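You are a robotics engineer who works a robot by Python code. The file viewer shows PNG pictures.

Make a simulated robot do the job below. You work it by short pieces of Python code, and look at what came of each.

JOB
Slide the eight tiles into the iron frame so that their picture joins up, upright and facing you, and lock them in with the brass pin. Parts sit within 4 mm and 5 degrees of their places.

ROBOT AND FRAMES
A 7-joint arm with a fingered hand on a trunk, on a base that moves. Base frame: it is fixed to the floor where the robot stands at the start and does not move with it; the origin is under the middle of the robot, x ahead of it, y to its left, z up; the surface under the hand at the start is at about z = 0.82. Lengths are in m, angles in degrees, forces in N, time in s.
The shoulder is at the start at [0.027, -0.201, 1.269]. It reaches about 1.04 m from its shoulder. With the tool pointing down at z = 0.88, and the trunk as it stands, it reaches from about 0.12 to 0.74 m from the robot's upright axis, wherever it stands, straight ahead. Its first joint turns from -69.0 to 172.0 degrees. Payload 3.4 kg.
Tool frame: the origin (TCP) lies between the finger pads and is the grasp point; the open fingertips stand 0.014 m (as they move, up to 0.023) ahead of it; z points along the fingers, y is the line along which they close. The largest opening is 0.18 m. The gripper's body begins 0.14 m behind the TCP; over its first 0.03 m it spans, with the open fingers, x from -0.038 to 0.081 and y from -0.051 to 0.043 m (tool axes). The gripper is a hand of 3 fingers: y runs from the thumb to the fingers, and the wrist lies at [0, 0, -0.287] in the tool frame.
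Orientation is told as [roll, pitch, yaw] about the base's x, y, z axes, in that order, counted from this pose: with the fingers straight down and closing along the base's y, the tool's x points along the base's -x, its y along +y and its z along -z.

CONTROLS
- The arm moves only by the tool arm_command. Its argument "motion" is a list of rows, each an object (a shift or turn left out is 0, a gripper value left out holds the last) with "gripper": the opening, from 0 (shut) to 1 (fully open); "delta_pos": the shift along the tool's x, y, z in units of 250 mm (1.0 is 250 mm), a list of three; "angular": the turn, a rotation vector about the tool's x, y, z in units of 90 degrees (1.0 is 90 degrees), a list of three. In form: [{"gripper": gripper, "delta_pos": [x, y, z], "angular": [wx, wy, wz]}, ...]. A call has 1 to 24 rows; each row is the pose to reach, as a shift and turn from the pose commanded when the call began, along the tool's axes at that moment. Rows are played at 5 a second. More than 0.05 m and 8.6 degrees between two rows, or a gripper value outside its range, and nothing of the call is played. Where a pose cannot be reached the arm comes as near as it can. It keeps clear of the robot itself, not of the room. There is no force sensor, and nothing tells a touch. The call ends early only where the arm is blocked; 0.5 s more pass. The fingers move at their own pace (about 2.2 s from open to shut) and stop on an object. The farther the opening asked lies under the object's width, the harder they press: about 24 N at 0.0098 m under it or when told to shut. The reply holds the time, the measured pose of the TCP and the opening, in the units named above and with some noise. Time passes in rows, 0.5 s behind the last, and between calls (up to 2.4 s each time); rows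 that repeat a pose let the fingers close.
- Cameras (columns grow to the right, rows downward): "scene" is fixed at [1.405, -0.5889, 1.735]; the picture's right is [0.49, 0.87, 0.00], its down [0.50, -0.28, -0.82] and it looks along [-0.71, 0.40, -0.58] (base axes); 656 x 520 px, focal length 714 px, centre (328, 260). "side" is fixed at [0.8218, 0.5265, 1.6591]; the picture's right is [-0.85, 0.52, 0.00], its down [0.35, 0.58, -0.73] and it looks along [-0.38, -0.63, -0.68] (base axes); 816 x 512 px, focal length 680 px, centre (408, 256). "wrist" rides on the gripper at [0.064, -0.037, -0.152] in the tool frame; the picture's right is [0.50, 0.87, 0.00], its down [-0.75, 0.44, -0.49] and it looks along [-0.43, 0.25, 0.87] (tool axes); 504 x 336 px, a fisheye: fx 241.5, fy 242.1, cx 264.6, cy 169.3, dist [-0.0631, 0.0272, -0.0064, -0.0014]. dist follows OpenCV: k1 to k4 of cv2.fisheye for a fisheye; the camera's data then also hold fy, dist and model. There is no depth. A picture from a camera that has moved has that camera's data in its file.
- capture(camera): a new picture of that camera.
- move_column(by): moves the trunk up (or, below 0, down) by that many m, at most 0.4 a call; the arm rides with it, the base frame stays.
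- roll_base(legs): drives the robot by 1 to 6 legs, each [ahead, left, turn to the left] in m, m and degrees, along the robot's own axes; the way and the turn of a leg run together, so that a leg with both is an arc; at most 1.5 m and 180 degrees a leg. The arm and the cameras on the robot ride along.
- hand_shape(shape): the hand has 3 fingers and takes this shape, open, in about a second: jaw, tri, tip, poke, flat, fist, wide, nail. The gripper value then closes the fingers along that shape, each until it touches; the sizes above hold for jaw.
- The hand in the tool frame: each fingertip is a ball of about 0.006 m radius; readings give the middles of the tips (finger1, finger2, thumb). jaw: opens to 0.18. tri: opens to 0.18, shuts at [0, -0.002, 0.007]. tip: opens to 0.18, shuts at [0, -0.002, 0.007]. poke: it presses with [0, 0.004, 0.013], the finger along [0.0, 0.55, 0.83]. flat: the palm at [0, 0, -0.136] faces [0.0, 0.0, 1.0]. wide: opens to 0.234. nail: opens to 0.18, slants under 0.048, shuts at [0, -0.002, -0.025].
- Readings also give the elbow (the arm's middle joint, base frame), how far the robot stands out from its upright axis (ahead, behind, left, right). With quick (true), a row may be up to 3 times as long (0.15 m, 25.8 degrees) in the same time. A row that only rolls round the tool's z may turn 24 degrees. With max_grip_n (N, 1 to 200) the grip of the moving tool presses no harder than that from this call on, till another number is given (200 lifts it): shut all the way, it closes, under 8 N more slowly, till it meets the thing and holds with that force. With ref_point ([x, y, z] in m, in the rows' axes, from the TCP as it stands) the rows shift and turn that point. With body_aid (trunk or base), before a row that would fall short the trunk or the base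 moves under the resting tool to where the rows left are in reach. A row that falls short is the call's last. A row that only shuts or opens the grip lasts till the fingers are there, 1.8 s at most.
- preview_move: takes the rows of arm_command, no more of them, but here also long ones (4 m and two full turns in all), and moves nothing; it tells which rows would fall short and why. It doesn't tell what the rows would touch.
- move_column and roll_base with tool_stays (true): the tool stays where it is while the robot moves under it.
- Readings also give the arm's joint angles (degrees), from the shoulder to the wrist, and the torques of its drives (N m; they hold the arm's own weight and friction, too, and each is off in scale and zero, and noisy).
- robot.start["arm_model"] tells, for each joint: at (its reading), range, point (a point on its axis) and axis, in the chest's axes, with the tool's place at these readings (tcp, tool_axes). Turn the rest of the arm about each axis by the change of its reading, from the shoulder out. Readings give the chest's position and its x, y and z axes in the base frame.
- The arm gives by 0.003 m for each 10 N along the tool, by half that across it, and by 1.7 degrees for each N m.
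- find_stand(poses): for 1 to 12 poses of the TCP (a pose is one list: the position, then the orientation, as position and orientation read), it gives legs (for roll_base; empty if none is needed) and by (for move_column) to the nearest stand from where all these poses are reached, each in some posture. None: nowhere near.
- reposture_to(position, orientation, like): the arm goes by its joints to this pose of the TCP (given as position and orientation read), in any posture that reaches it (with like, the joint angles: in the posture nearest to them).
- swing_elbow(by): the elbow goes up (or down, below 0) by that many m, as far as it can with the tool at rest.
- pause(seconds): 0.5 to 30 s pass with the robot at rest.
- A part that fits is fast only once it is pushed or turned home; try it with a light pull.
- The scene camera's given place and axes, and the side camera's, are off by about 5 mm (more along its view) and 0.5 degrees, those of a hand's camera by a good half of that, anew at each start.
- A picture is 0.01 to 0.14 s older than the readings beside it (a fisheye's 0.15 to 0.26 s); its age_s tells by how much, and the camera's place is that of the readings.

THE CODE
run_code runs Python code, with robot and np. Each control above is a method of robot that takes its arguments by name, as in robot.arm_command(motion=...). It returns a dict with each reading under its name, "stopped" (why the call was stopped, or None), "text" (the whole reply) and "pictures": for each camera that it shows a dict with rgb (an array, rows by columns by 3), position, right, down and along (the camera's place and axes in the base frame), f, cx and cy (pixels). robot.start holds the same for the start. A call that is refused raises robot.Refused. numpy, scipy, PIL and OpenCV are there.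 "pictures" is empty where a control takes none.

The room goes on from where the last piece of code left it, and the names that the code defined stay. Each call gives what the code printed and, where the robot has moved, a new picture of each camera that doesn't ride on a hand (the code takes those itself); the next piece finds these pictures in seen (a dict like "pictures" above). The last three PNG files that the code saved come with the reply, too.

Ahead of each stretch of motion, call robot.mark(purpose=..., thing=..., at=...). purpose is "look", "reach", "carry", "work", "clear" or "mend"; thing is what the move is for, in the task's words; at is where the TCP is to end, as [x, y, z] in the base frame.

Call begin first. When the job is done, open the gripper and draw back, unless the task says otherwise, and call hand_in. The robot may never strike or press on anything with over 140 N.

Request:
begin()

```text
The code runs in /workdir/runs/start0.
t: 0.0
position: [0.4182, -0.3181, 1.0915]
orientation: [0.1, 0.0, -0.1]
finger_gap: 0.1799
shape: jaw
fingertips: [[0.0833, 0.0481, 0.0071], [-0.0827, 0.0478, 0.0073], [0.0004, -0.0965, 0.007]]
joint angles: [-20.6, 122.7, 20.5, 112.0, -63.4, 75.1, 120.7]
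joint torques: [13.64, 12.1, 7.4, -3.74, 0.74, 0.24, 0.01]
elbow: [0.1364, -0.5202, 1.4579]
trunk travel left (down, up): [-0.375, 0.167]
robot x, y, heading: [-0.0002, -0.0032, 0.1]
stands out: [0.511, 0.261, 0.241, 0.612]
chest position: [0.01, -0.0067, 1.2686]
chest axes: [[0.9997, 0.0001, -0.026], [0.0, 1.0, 0.0053], [0.026, -0.0053, 0.9996]]
at 0 s; pictures: scene, side
```

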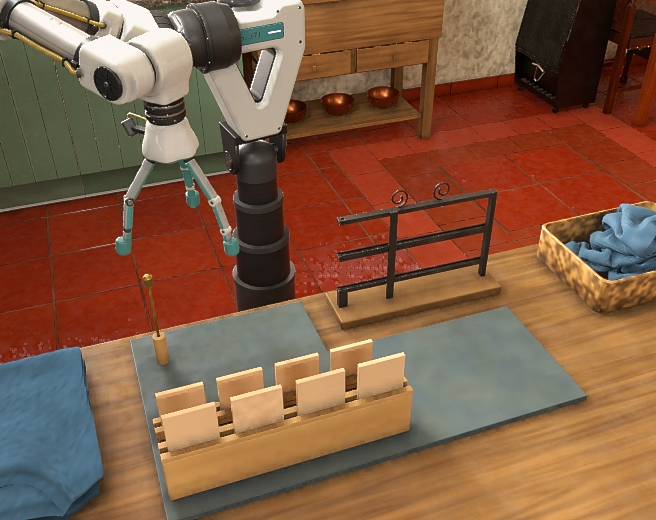

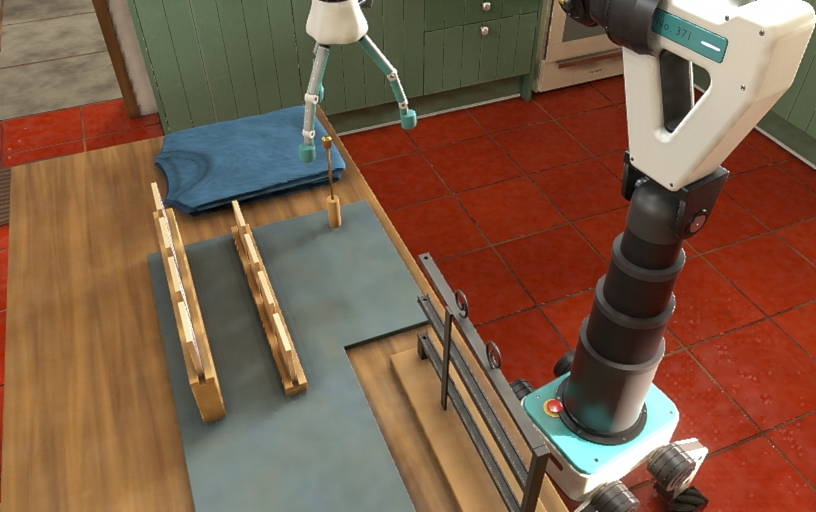

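```python
import numpy as np, cv2, json
from PIL import Image
print(robot.start.keys())
print(robot.start['text'])
print(robot.start['arm_model'])
for k,v in robot.start['pictures'].items():
    print(k,{a:b for a,b in v.items() if a!='rgb'})
w=robot.capture(camera='wrist')
print(w['text'])
pw=w['pictures']['wrist']
print({a:b for a,b in pw.items() if a!='rgb'})
def save(rgb,name,box=None,s=2):
    im=Image.fromarray(np.asarray(rgb).astype(np.uint8))
    if box: im=im.crop(box)
    im=im.resize((int(im.width*s),int(im.height*s)),Image.LANCZOS)
    im.save(name)
save(pw['rgb'],'w0.png',s=2.5)
S0=robot.start['pictures']['scene']; D0=robot.start['pictures']['side']
save(S0['rgb'],'s0.png',(310,165,520,345),5)
save(D0['rgb'],'d0.png',(370,230,590,512),4)
```

```text
dict_keys(['stopped', 'text', 't', 'position', 'orientation', 'finger_gap', 'shape', 'fingertips', 'joint angles', 'joint torques', 'elbow', 'trunk travel left (down, up)', 'robot x, y, heading', 'stands out', 'chest position', 'chest axes', 'pictures', 'arm_model'])
t: 0.0
position: [0.4182, -0.3181, 1.0915]
orientation: [0.1, 0.0, -0.1]
finger_gap: 0.1799
shape: jaw
fingertips: [[0.0833, 0.0481, 0.0071], [-0.0827, 0.0478, 0.0073], [0.0004, -0.0965, 0.007]]
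joint angles: [-20.6, 122.7, 20.5, 112.0, -63.4, 75.1, 120.7]
joint torques: [13.64, 12.1, 7.4, -3.74, 0.74, 0.24, 0.01]
elbow: [0.1364, -0.5202, 1.4579]
trunk travel left (down, up): [-0.375, 0.167]
robot x, y, heading: [-0.0002, -0.0032, 0.1]
stands out: [0.511, 0.261, 0.241, 0.612]
chest position: [0.01, -0.0067, 1.2686]
chest axes: [[0.9997, 0.0001, -0.026], [0.0, 1.0, 0.0053], [0.026, -0.0053, 0.9996]]
{'at': [-20.55, 122.72, 20.53, 112.01, -63.4, 75.09, 120.71], 'range': [[-66.0, 170.0], [-23.0, 147.0], [-147.0, 147.0], [2.0, 144.0], [-164.0, 164.0], [-115.0, 115.0], [-172.0, 172.0]], 'point': [[0.0174, -0.1194, 0.0012], [0.0173, -0.1943, 0.0016], [0.0391, -0.2911, 0.0606], [0.1214, -0.5109, 0.1965], [0.2341, -0.478, 0.184], [0.4029, -0.3026, 0.1247], [0.4044, -0.3031, 0.0697]], 'axis': [[-0.0001, -1.0, 0.0053], [-0.9371, 0.002, 0.3491], [0.1886, -0.8386, 0.511], [-0.0535, 0.5108, 0.858], [0.8385, 0.4896, -0.2392], [-0.5089, 0.8606, -0.0222], [0.0273, -0.0096, -0.9996]], 'slides': [False, False, False, False, False, False, False], 'tcp': [0.4107, -0.3054, -0.1624], 'tool_axes': [[-0.9996, 0.0017, -0.0273], [0.002, 1.0, -0.0096], [0.0273, -0.0096, -0.9996]]}
scene {'position': array([ 1.405 , -0.5889,  1.735 ]), 'right': array([0.4886, 0.8725, 0.    ]), 'down': array([ 0.5036, -0.282 , -0.8166]), 'along': array([-0.7125,  0.399 , -0.5772]), 'f': 714.3, 'cx': 328.0, 'cy': 260.0, 'age_s': 0.047}
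wrist {'position': array([ 0.3543, -0.3534,  1.2432]), 'right': array([-4.981e-01,  8.671e-01,  2.000e-04]), 'down': array([0.7548, 0.4335, 0.4922]), 'along': array([ 0.4268,  0.2453, -0.8705]), 'f': 241.5, 'cx': 264.6, 'cy': 169.3, 'fy': 242.1, 'dist': array([-0.0631,  0.0272, -0.0064, -0.0014]), 'model': 'fisheye', 'age_s': 0.18}
side {'position': array([0.8218, 0.5265, 1.6591]), 'right': array([-0.8531,  0.5217,  0.    ]), 'down': array([ 0.3538,  0.5785, -0.7349]), 'along': array([-0.3834, -0.627 , -0.6781]), 'f': 680.3, 'cx': 408.0, 'cy': 256.0, 'age_s': 0.045}
taken
{'position': array([ 0.3543, -0.3534,  1.2432]), 'right': array([-4.981e-01,  8.671e-01,  2.000e-04]), 'down': array([0.7548, 0.4335, 0.4922]), 'along': array([ 0.4268,  0.2453, -0.8705]), 'f': 241.5, 'cx': 264.6, 'cy': 169.3, 'fy': 242.1, 'dist': array([-0.0631,  0.0272, -0.0064, -0.0014]), 'model': 'fisheye', 'age_s': 0.18}
at 0 s; pictures: w0.png, s0.png, d0.png
```

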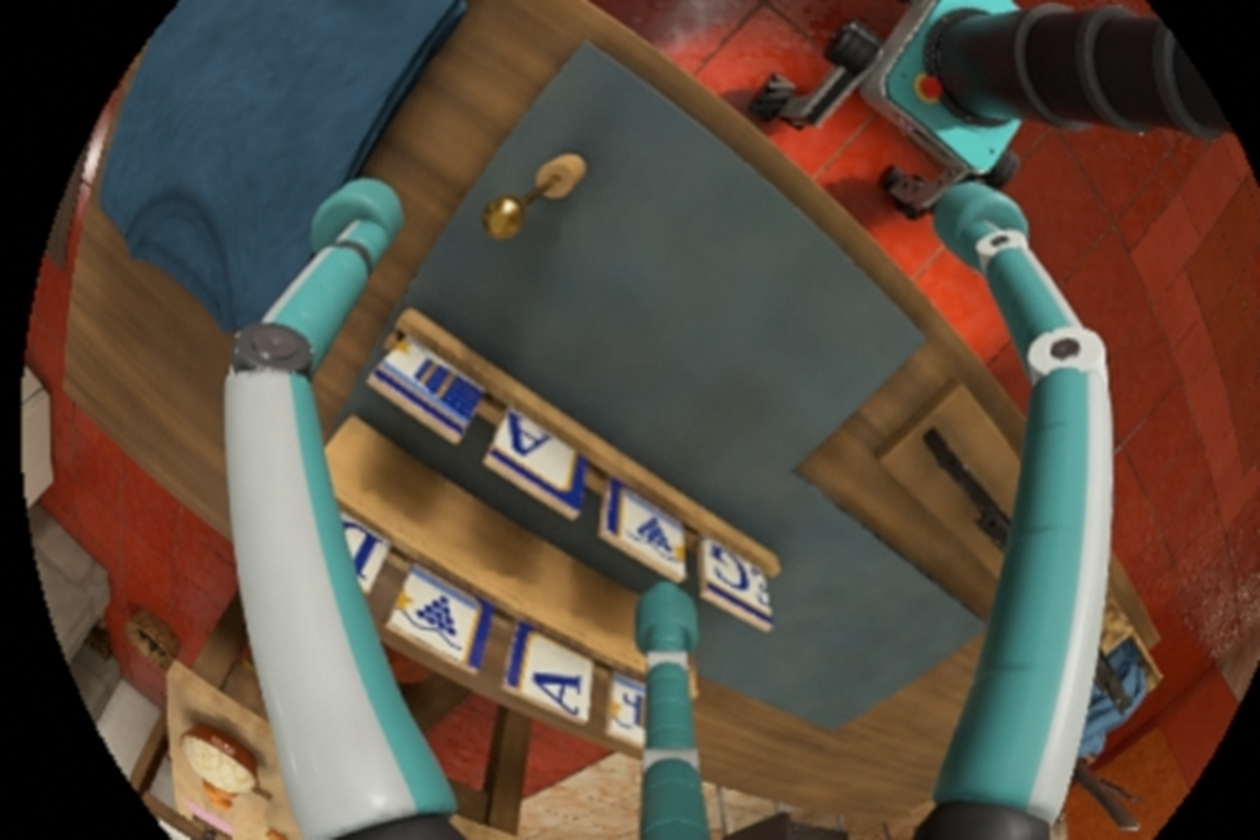

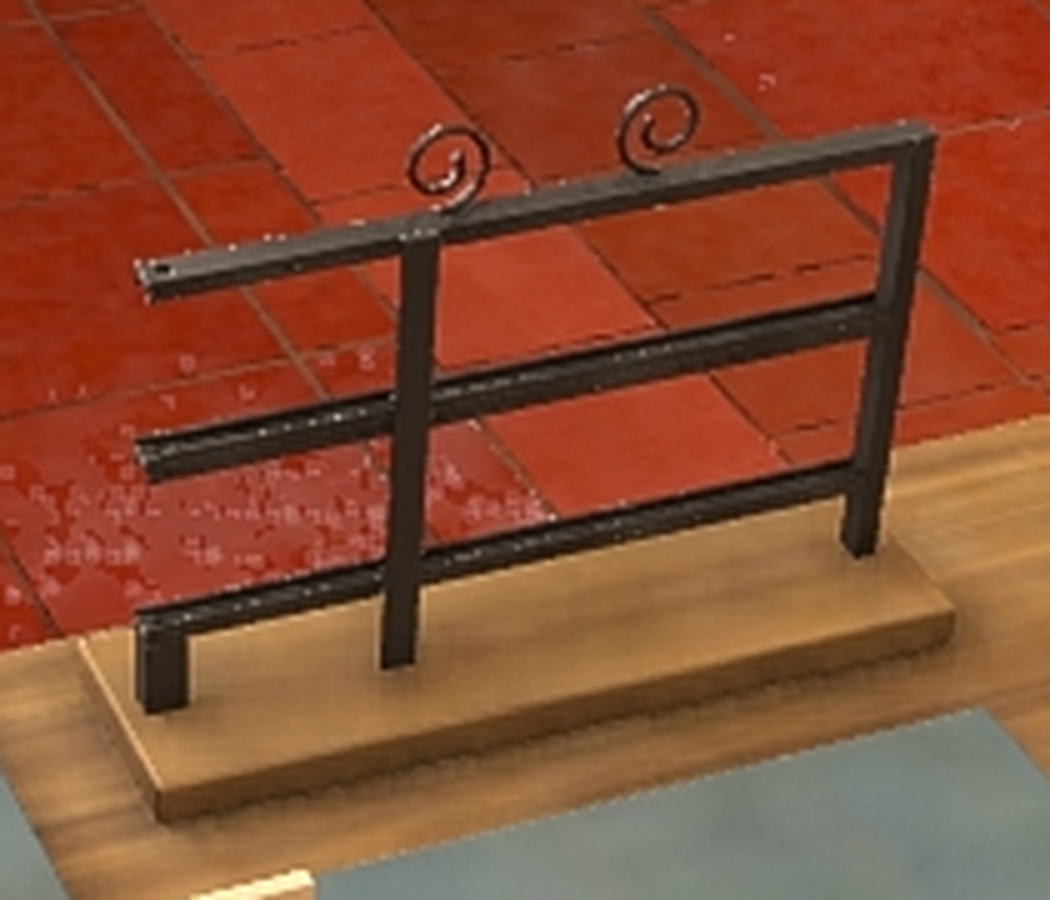

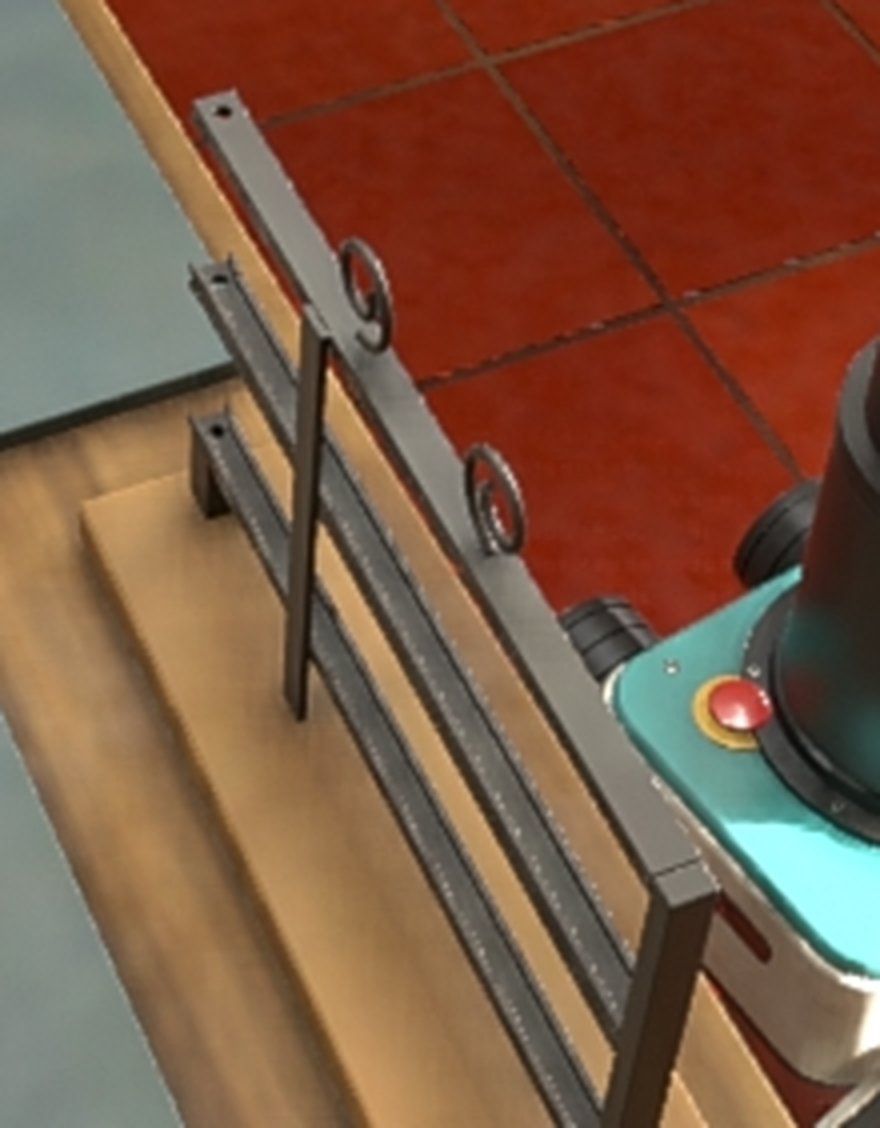

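```python
def cap(cam,n=1):
    ps=[robot.capture(camera=cam)['pictures'][cam] for i in range(n)]
    p=dict(ps[-1]); p['rgb']=np.mean([q['rgb'].astype(float) for q in ps],0).round().astype(np.uint8)
    return p
S0=cap('scene',6); D0=cap('side',6); W0=cap('wrist',6)
def grid(rgb,name,box,s,step=10,pts=None):
    from PIL import ImageDraw
    im=Image.fromarray(np.asarray(rgb).astype(np.uint8)).crop(box)
    im=im.resize((int(im.width*s),int(im.height*s)),Image.BICUBIC)
    d=ImageDraw.Draw(im)
    for u in range((box[0]//step+1)*step,box[2],step):
        x=(u-box[0]+.5)*s; d.line([(x,0),(x,8)],fill=(255,255,0)); d.text((x-8,10),str(u),fill=(255,255,0))
    for v in range((box[1]//step+1)*step,box[3],step):
        y=(v-box[1]+.5)*s; d.line([(0,y),(8,y)],fill=(255,255,0)); d.text((10,y-5),str(v),fill=(255,255,0))
    if pts is not None:
        for u,v in pts:
            x=(u-box[0]+.5)*s;y=(v-box[1]+.5)*s
            d.ellipse([x-2,y-2,x+2,y+2],fill=(0,255,0))
    im.save(name)
grid(S0['rgb'],'s0.png',(130,260,430,510),4,20)
grid(D0['rgb'],'d0.png',(130,120,370,430),4,20)
grid(W0['rgb'],'w0.png',(120,110,330,310),6,20)
```

```text
at 0 s; pictures: s0.png, d0.png, w0.png
```

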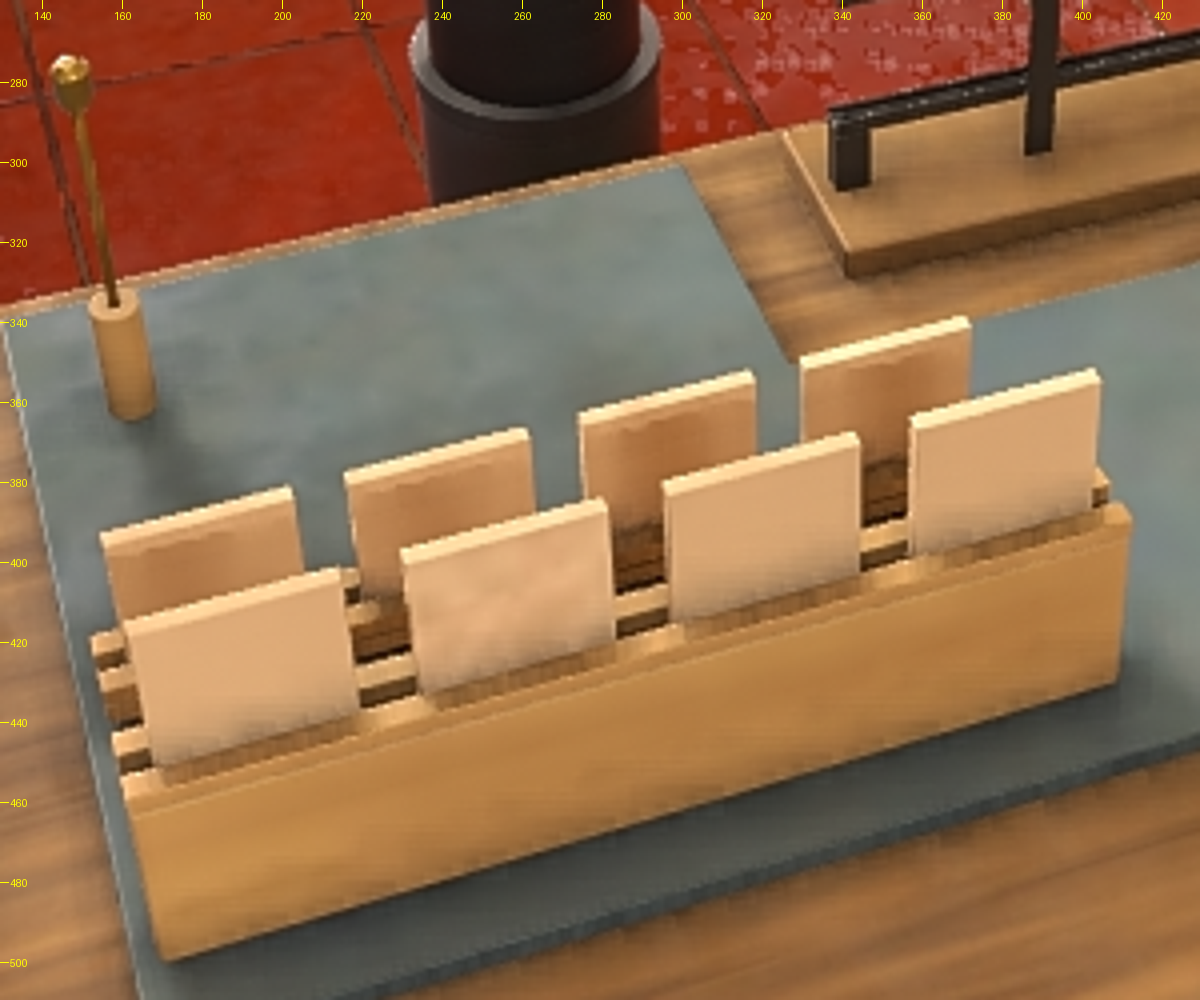

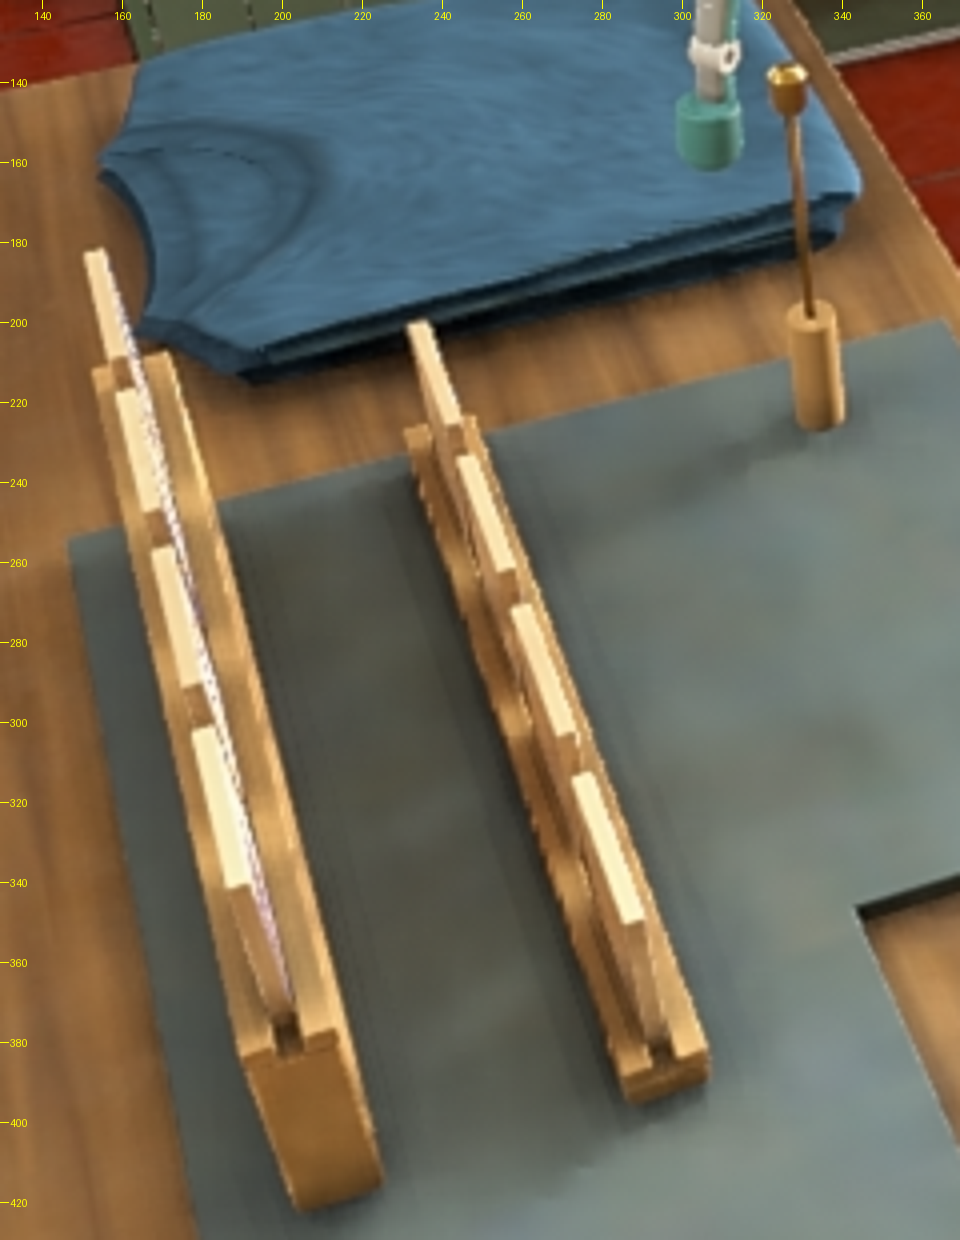

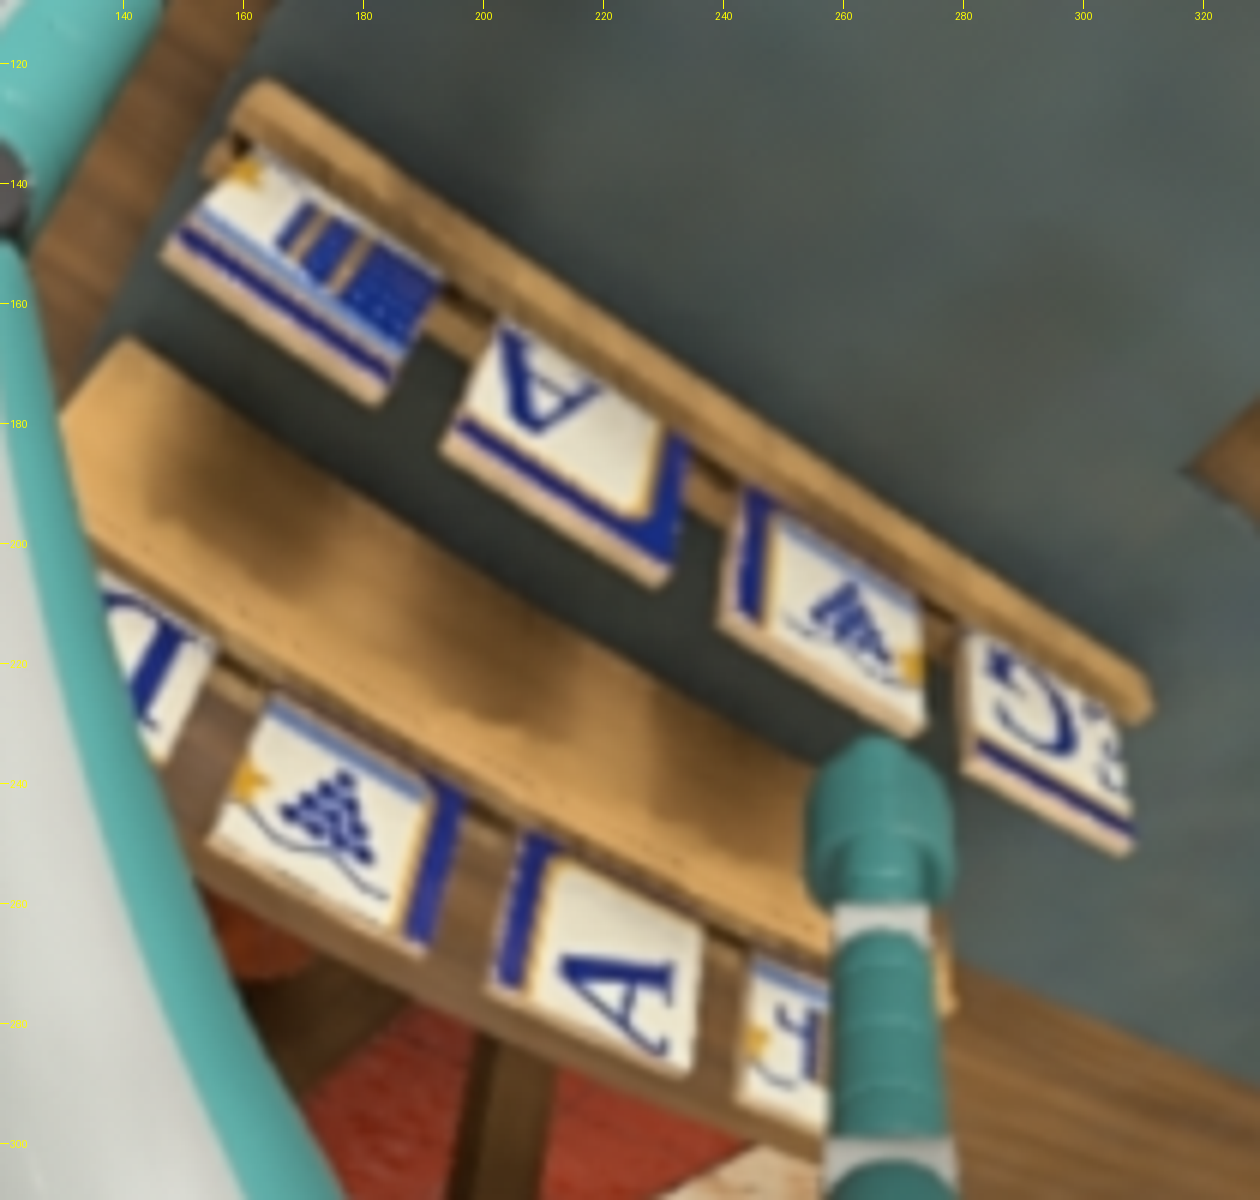

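```python
from scipy.optimize import least_squares
from scipy.spatial.transform import Rotation as Rot
def camR(p): return np.array([p['right'],p['down'],p['along']],float)
def proj(p,X):
    X=np.atleast_2d(np.asarray(X,float)); c=(X-p['position'])@camR(p).T
    if p.get('model')=='fisheye':
        r=np.hypot(c[:,0],c[:,1]); th=np.arctan2(r,c[:,2]); k=p['dist']
        td=th*(1+k[0]*th**2+k[1]*th**4+k[2]*th**6+k[3]*th**8)
        s=td/np.maximum(r,1e-12)
        return np.c_[p['cx']+p['f']*c[:,0]*s,p['cy']+p['fy']*c[:,1]*s]
    return np.c_[p['cx']+p['f']*c[:,0]/c[:,2],p['cy']+p['f']*c[:,1]/c[:,2]]
def ray(p,u,v):
    if p.get('model')=='fisheye':
        a=(u-p['cx'])/p['f'];b=(v-p['cy'])/p['fy'];td=np.hypot(a,b);th=td;k=p['dist']
        for i in range(30): th=td/(1+k[0]*th**2+k[1]*th**4+k[2]*th**6+k[3]*th**8)
        d=np.array([a/max(td,1e-12)*np.sin(th),b/max(td,1e-12)*np.sin(th),np.cos(th)])
    else: d=np.array([(u-p['cx'])/p['f'],(v-p['cy'])/p['f'],1])
    d=camR(p).T@d
    return d/np.linalg.norm(d)
def tri(obs):
    A=np.zeros((3,3));b=np.zeros(3)
    for p,u,v in obs:
        d=ray(p,u,v);M=np.eye(3)-np.outer(d,d);A+=M;b+=M@p['position']
    X=np.linalg.solve(A,b)
    return X,[np.round(proj(p,X)[0]-[u,v],1) for p,u,v in obs]
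def onplane(p,u,v,ax,val):
    d=ray(p,u,v);t=(val-p['position'][ax])/d[ax];return p['position']+t*d
np.set_printoptions(precision=4,suppress=True,linewidth=150)
def px(box,s,x,y): return (box[0]+x/s-.5,box[1]+y/s-.5)
bs=(130,260,430,510);bd=(130,120,370,430);bw=(120,110,330,310)
T={'n1 L':((102,537),(419,322),(170,248)),'n1 R':((290,490),(450,424),(382,398)),
'n2 L':((346,475),(468,456),(445,445)),'n2 R':((526,432),(505,570),(660,580)),
'n3 L':((580,414),(522,606),(720,620)),'n3 R':((752,374),(565,735),(920,730)),
'n4 L':((801,359),(583,775),(968,768)),'n4 R':((967,320),(632,920),(1128,848)),
'f1 L':((125,625),(95,251),None),'f1 R':((338,571),(118,358),None),
'f2 L':((402,552),(126,391),(212,842)),'f2 R':((604,502),(152,511),(420,952)),
'f3 L':((665,484),(163,548),(488,990)),'f3 R':((856,436),(192,686),(690,1075)),
'f4 L':((911,419),(204,728),(737,1100)),'f4 R':((1097,373),(237,885),None),
'pin top':((70,68),(788,73),None),'holder top':((114,305),(811,315),None)}
for k,(a,b,c) in T.items():
    o=[(S0,*px(bs,4,*a)),(D0,*px(bd,4,*b))]
    X,r=tri(o); s=''
    if c: 
        X2,r2=tri(o+[(W0,*px(bw,6,*c))]); s=(X2,r2)
    print(k,X,r,s)
grid(S0['rgb'],'s0.png',(320,170,510,340),6,10)
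grid(D0['rgb'],'d0.png',(380,240,500,420),7,10)
grid(D0['rgb'],'d1.png',(440,380,580,512),7,10)
```

```text
n1 L [ 0.5882 -0.4385  0.9229] [array([0.7, 0.9]), array([ 0.4, -0.9])] (array([ 0.5836, -0.4421,  0.9179]), [array([-2. ,  2.1]), array([ 2.7, -0.6]), array([0.5, 2.9])])
n1 R [ 0.6017 -0.3656  0.9238] [array([1. , 1.2]), array([ 0.7, -1.4])] (array([ 0.5968, -0.3692,  0.9179]), [array([-1.8,  2.8]), array([ 3.2, -0.8]), array([0.4, 3.2])])
n2 L [ 0.6031 -0.3429  0.9228] [array([0.8, 1. ]), array([ 0.5, -1.1])] (array([ 0.5997, -0.3466,  0.9182]), [array([-1.9,  2.5]), array([ 2.1, -1. ]), array([1.3, 2.6])])
n2 R [ 0.6162 -0.27    0.9229] [array([0.9, 1. ]), array([ 0.6, -1.3])] (array([ 0.6124, -0.2736,  0.9173]), [array([-1.9,  2.9]), array([ 2.5, -0.8]), array([1. , 2.8])])
n3 L [ 0.6184 -0.2466  0.9237] [array([1. , 1.1]), array([ 0.7, -1.4])] (array([ 0.6153, -0.2509,  0.9183]), [array([-2.1,  3.3]), array([ 2. , -1.2]), array([1.8, 2.7])])
n3 R [ 0.6313 -0.1738  0.9235] [array([1., 1.]), array([ 0.7, -1.4])] (array([ 0.6274, -0.1768,  0.9169]), [array([-1.7,  3.2]), array([ 3. , -0.6]), array([0.7, 2.8])])
n4 L [ 0.6336 -0.1516  0.9236] [array([1. , 1.1]), array([ 0.8, -1.5])] (array([ 0.6313, -0.1549,  0.9185]), [array([-1.4,  3.2]), array([ 1.8, -1.2]), array([1.4, 2.1])])
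n4 R [ 0.6468 -0.0786  0.9243] [array([0.8, 0.8]), array([ 0.7, -1.3])] (array([ 0.6433, -0.0816,  0.9171]), [array([-1.9,  3.4]), array([ 2.7, -0.4]), array([1. , 2.6])])
f1 L [ 0.7063 -0.4579  0.9956] [array([1.2, 1.4]), array([ 0.7, -1.4])] 
f1 R [ 0.7183 -0.3848  0.9951] [array([1.3, 1.5]), array([ 0.8, -1.6])] 
f2 L [ 0.7217 -0.362   0.996 ] [array([1.3, 1.5]), array([ 0.9, -1.6])] (array([ 0.7191, -0.3654,  0.9915]), [array([-1.4,  3.4]), array([ 2.6, -1.2]), array([1.1, 2.4])])
f2 R [ 0.7338 -0.289   0.9955] [array([1.3, 1.4]), array([ 0.9, -1.6])] (array([ 0.7313, -0.293 ,  0.9902]), [array([-1.8,  3.9]), array([ 2.6, -1.1]), array([1.4, 2.6])])
f3 L [ 0.7367 -0.2661  0.9962] [array([1.2, 1.2]), array([ 0.9, -1.5])] (array([ 0.7347, -0.2694,  0.9915]), [array([-1.4,  3.4]), array([ 2.3, -1. ]), array([1.1, 2.2])])
f3 R [ 0.749  -0.1932  0.9957] [array([1.3, 1.3]), array([ 1. , -1.7])] (array([ 0.7466, -0.1955,  0.9903]), [array([-0.9,  3.5]), array([ 3.1, -0.7]), array([0.5, 2.3])])
f4 L [ 0.7517 -0.1711  0.9963] [array([1.3, 1.3]), array([ 1.1, -1.8])] (array([ 0.7502, -0.1745,  0.9913]), [array([-1.2,  3.9]), array([ 2.2, -1.2]), array([1.4, 2.1])])
f4 R [ 0.7646 -0.0973  0.997 ] [array([1.1, 1. ]), array([ 1. , -1.5])] 
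pin top [ 0.4258 -0.3848  1.0256] [array([0.5, 0.7]), array([ 0.3, -0.8])] 
holder top [ 0.4261 -0.3847  0.8958] [array([0.3, 0.4]), array([ 0.2, -0.5])]
at 0 s; pictures: s0.png, d0.png, d1.png
```

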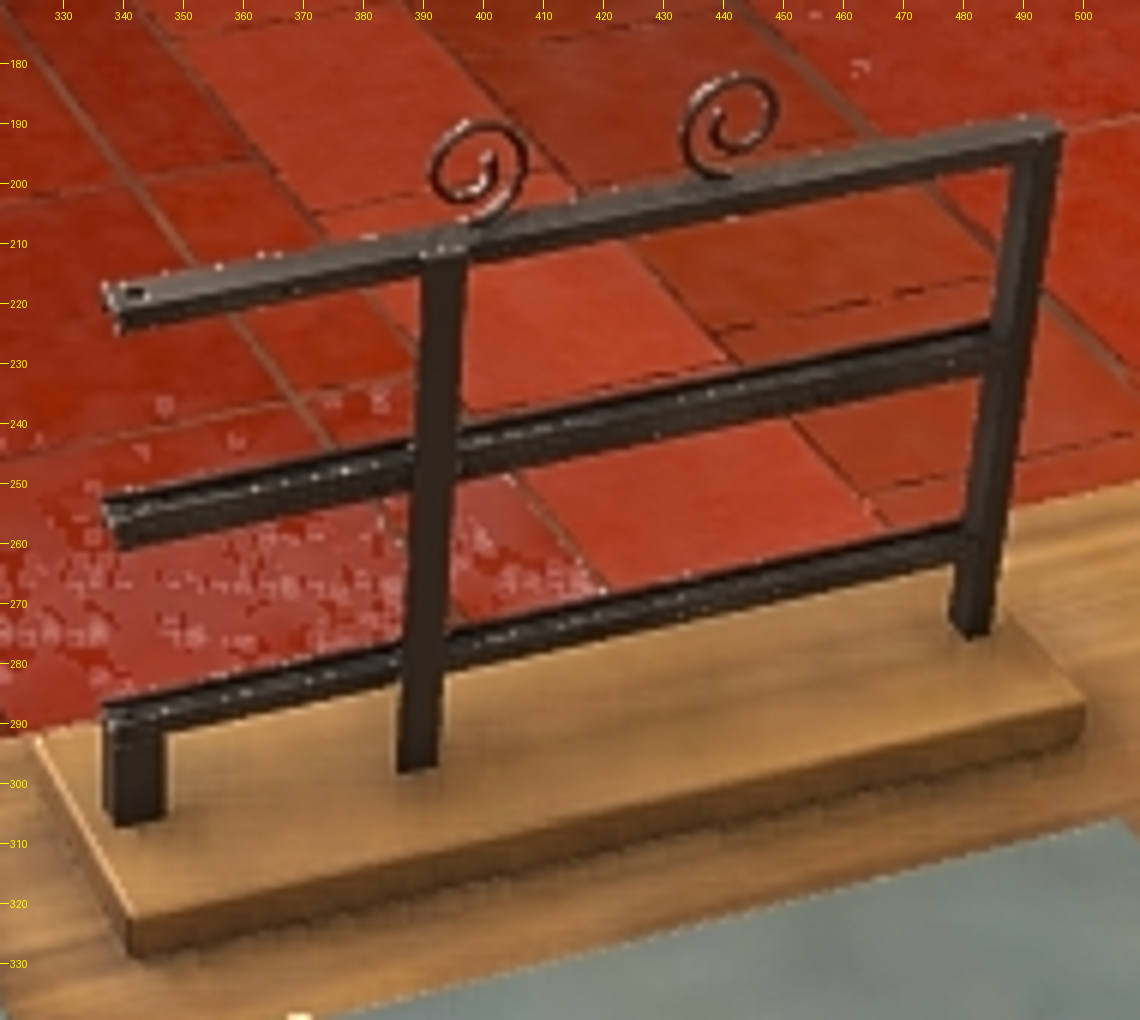

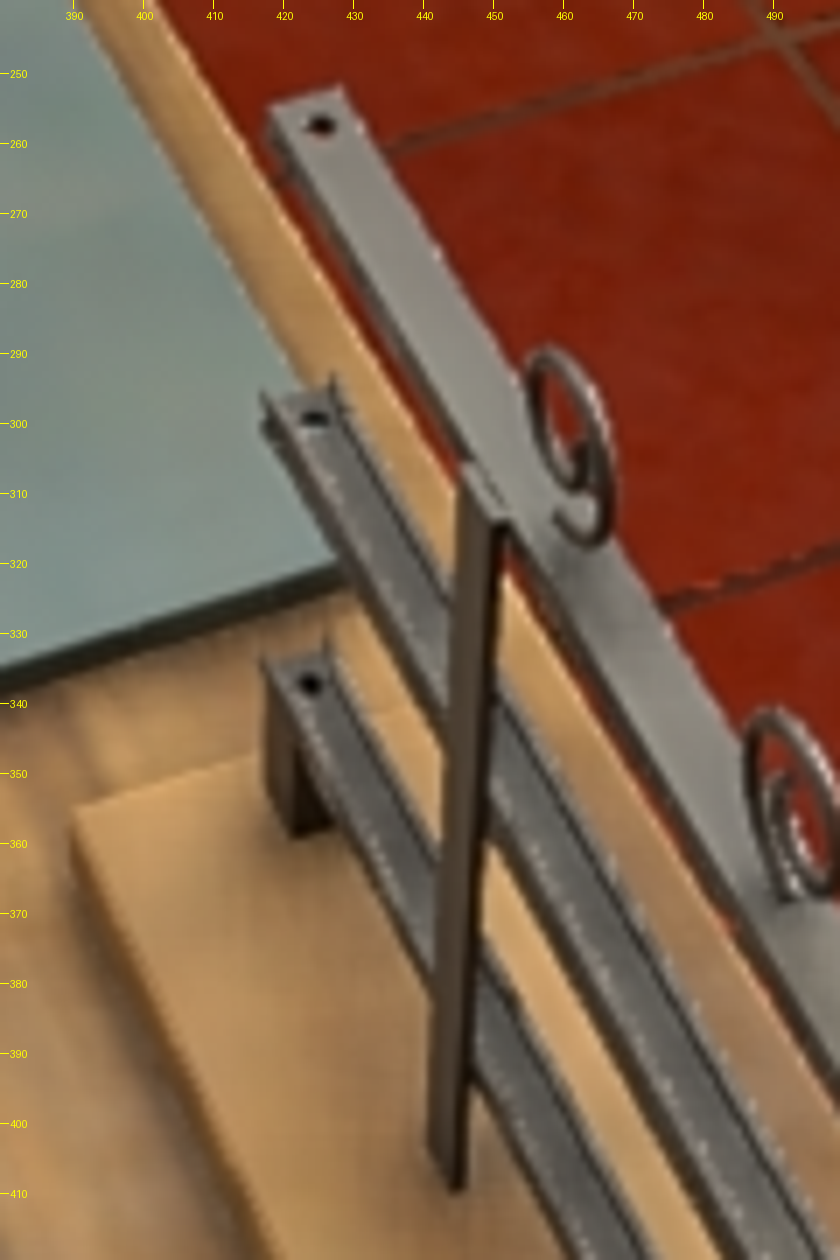

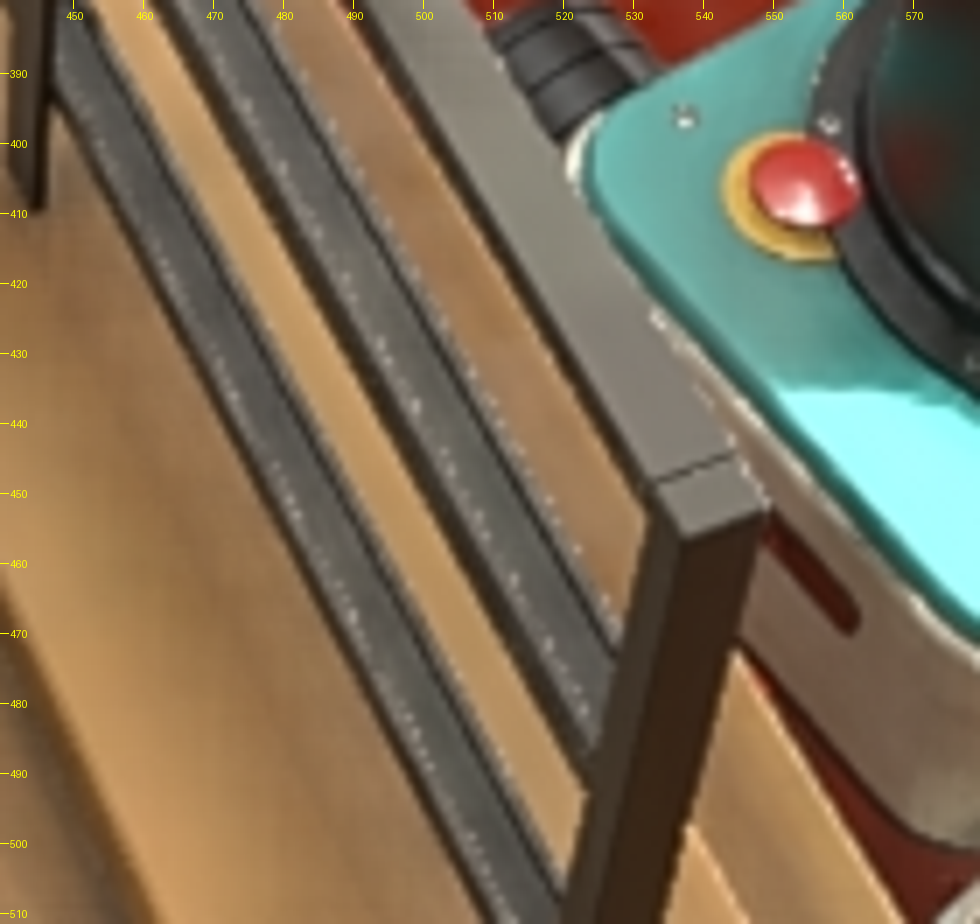

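```python
bs2=(320,170,510,340);bd2=(380,240,500,420);bd3=(440,380,580,512)
F={'top hole':(px(bs2,6,135,292),px(bd2,7,320,125)),
'top end back':(px(bs2,6,115,310),px(bd2,7,268,107)),
'top end front':(px(bs2,6,104,286),px(bd2,7,342,87)),
'mid end front tip':(px(bs2,6,104,496),px(bd2,7,332,372)),
'mid end back tip':(px(bs2,6,113,515),px(bd2,7,262,392)),
'bot end front tip':(px(bs2,6,104,703),px(bd2,7,325,637)),
'bot end back tip':(px(bs2,6,114,720),px(bd2,7,262,655)),
'post top back far':(px(bs2,6,1063,135),px(bd3,7,686,540)),
'post top front far':(px(bs2,6,1043,114),px(bd3,7,765,510)),
'base corner':(px(bs2,6,133,920),px(bd2,7,75,810)),
'strut foot':(px(bs2,6,438,768),px(bd2,7,452,1193)),
'strut top':(px(bs2,6,468,250),px(bd2,7,493,524)),
'leg foot':(px(bs2,6,165,820),px(bd2,7,294,838)),
'mat corner':(px(bs,4,793,362),px(bd,4,857,908)),
}
for k,(a,b) in F.items():
    print(k,*tri([(S0,*a),(D0,*b)]))
def rectify(p,O,ex,ey,w,h,res=0.0004):
    xs=np.arange(0,w,res);ys=np.arange(0,h,res)
    X=O+xs[None,:,None]*ex+ys[:,None,None]*ey
    uv=proj(p,X.reshape(-1,3)).reshape(len(ys),len(xs),2).astype(np.float32)
    return cv2.remap(p['rgb'],uv[...,0],uv[...,1],cv2.INTER_CUBIC)
er=np.array([0.6468-0.5882,-0.0786+0.4385,0]);er/=np.linalg.norm(er);print(er,np.degrees(np.arctan2(er[0],er[1])))
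a=rectify(W0,np.array([0.6433-0.004,-0.0816,0.93])+er*0.03,-er,np.array([0,0,-1.]),0.44,0.10,0.0003)
b=rectify(W0,np.array([0.762-0.004,-0.100,1.0])+er*0.03,-er,np.array([0,0,-1.]),0.44,0.10,0.0003)
save(np.vstack([b,a]),'r0.png',s=1)
```

```text
top hole [ 0.4557 -0.027   1.0469] [array([0.6, 0.8]), array([ 0.5, -1.2])]
top end back [ 0.4611 -0.037   1.0464] [array([0.6, 0.8]), array([ 0.5, -1.3])]
top end front [ 0.4471 -0.0333  1.0468] [array([0.4, 0.5]), array([ 0.3, -0.8])]
mid end front tip [ 0.4478 -0.0329  0.9696] [array([0.4, 0.5]), array([ 0.3, -0.8])]
mid end back tip [ 0.4615 -0.0364  0.9703] [array([0.9, 1.2]), array([ 0.8, -1.8])]
bot end front tip [ 0.4481 -0.0327  0.8884] [array([0.2, 0.3]), array([ 0.2, -0.5])]
bot end back tip [ 0.4614 -0.0355  0.89  ] [array([0.8, 0.9]), array([ 0.7, -1.4])]
post top back far [0.5182 0.2813 1.0468] [array([0.5, 0.5]), array([ 0.6, -1.4])]
post top front far [0.5056 0.2837 1.0475] [array([0.6, 0.6]), array([ 0.7, -1.5])]
base corner [ 0.4999 -0.0517  0.8431] [array([0.1, 0.1]), array([ 0.1, -0.2])]
strut foot [0.4854 0.0749 0.8459] [array([0.2, 0.2]), array([ 0.2, -0.5])]
strut top [0.4848 0.0747 1.0469] [array([0.6, 0.8]), array([ 0.6, -1.4])]
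leg foot [ 0.4642 -0.0187  0.8457] [array([0.2, 0.2]), array([ 0.1, -0.3])]
mat corner [ 0.5496 -0.1094  0.8372] [array([0.5, 0.5]), array([ 0.4, -0.8])]
[0.1607 0.987  0.    ] 9.24791609883548
at 0 s; pictures: r0.png
```

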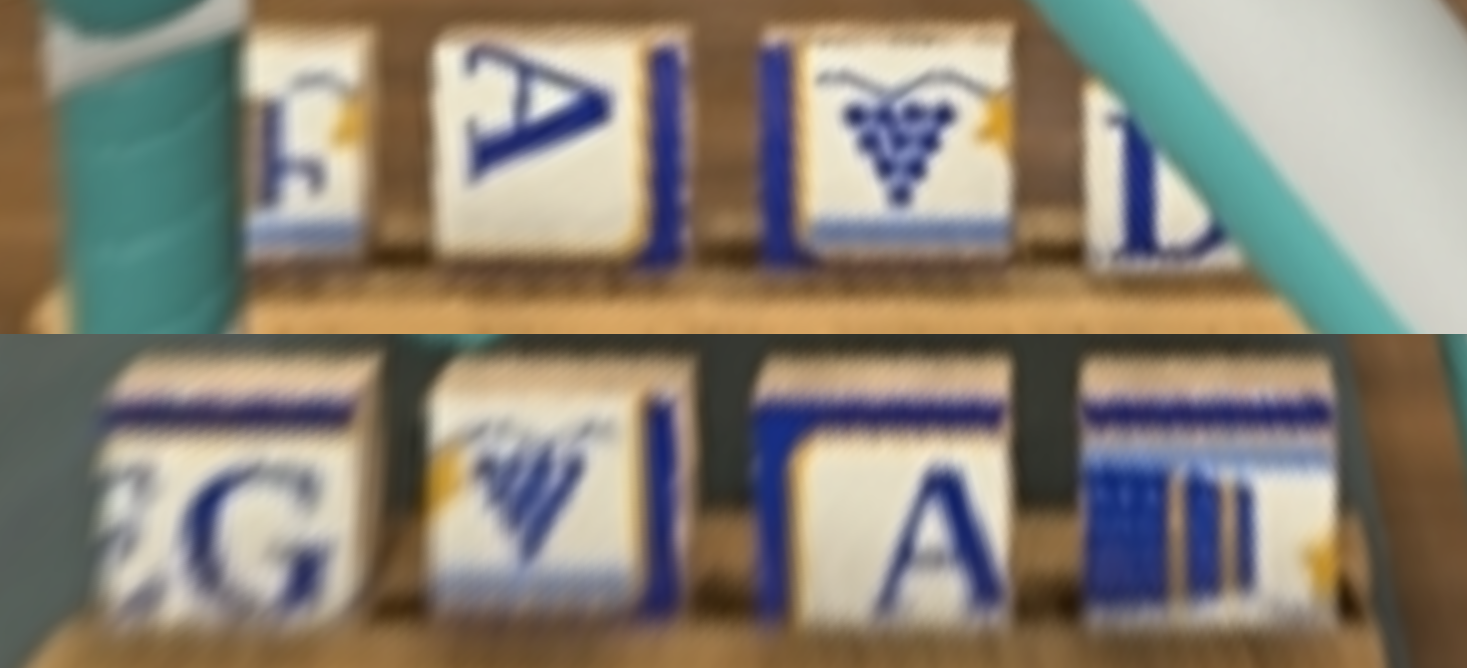

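```python
st=robot.start
def R_of(ori):
    return Rot.from_euler('xyz',ori,degrees=True).as_matrix()@np.diag([-1.,1,-1])
R0=R_of(st['orientation']);P0=np.array(st['position'])
tips=P0+np.array(st['fingertips'])@R0.T
print(tips)
grid(S0['rgb'],'s0.png',(90,70,260,270),5,10,pts=proj(S0,tips))
grid(D0['rgb'],'d0.png',(280,0,440,180),6,10,pts=proj(D0,tips))
grid(W0['rgb'],'w0.png',(0,0,504,336),2.8,20,pts=proj(W0,tips))
print([m for m in dir(robot) if not m.startswith('_')])
```

```text
[[ 0.335  -0.2698  1.0845]
 [ 0.501  -0.2704  1.0843]
 [ 0.4176 -0.4146  1.0843]]
['Refused', 'start']
at 0 s; pictures: s0.png, d0.png, w0.png
```

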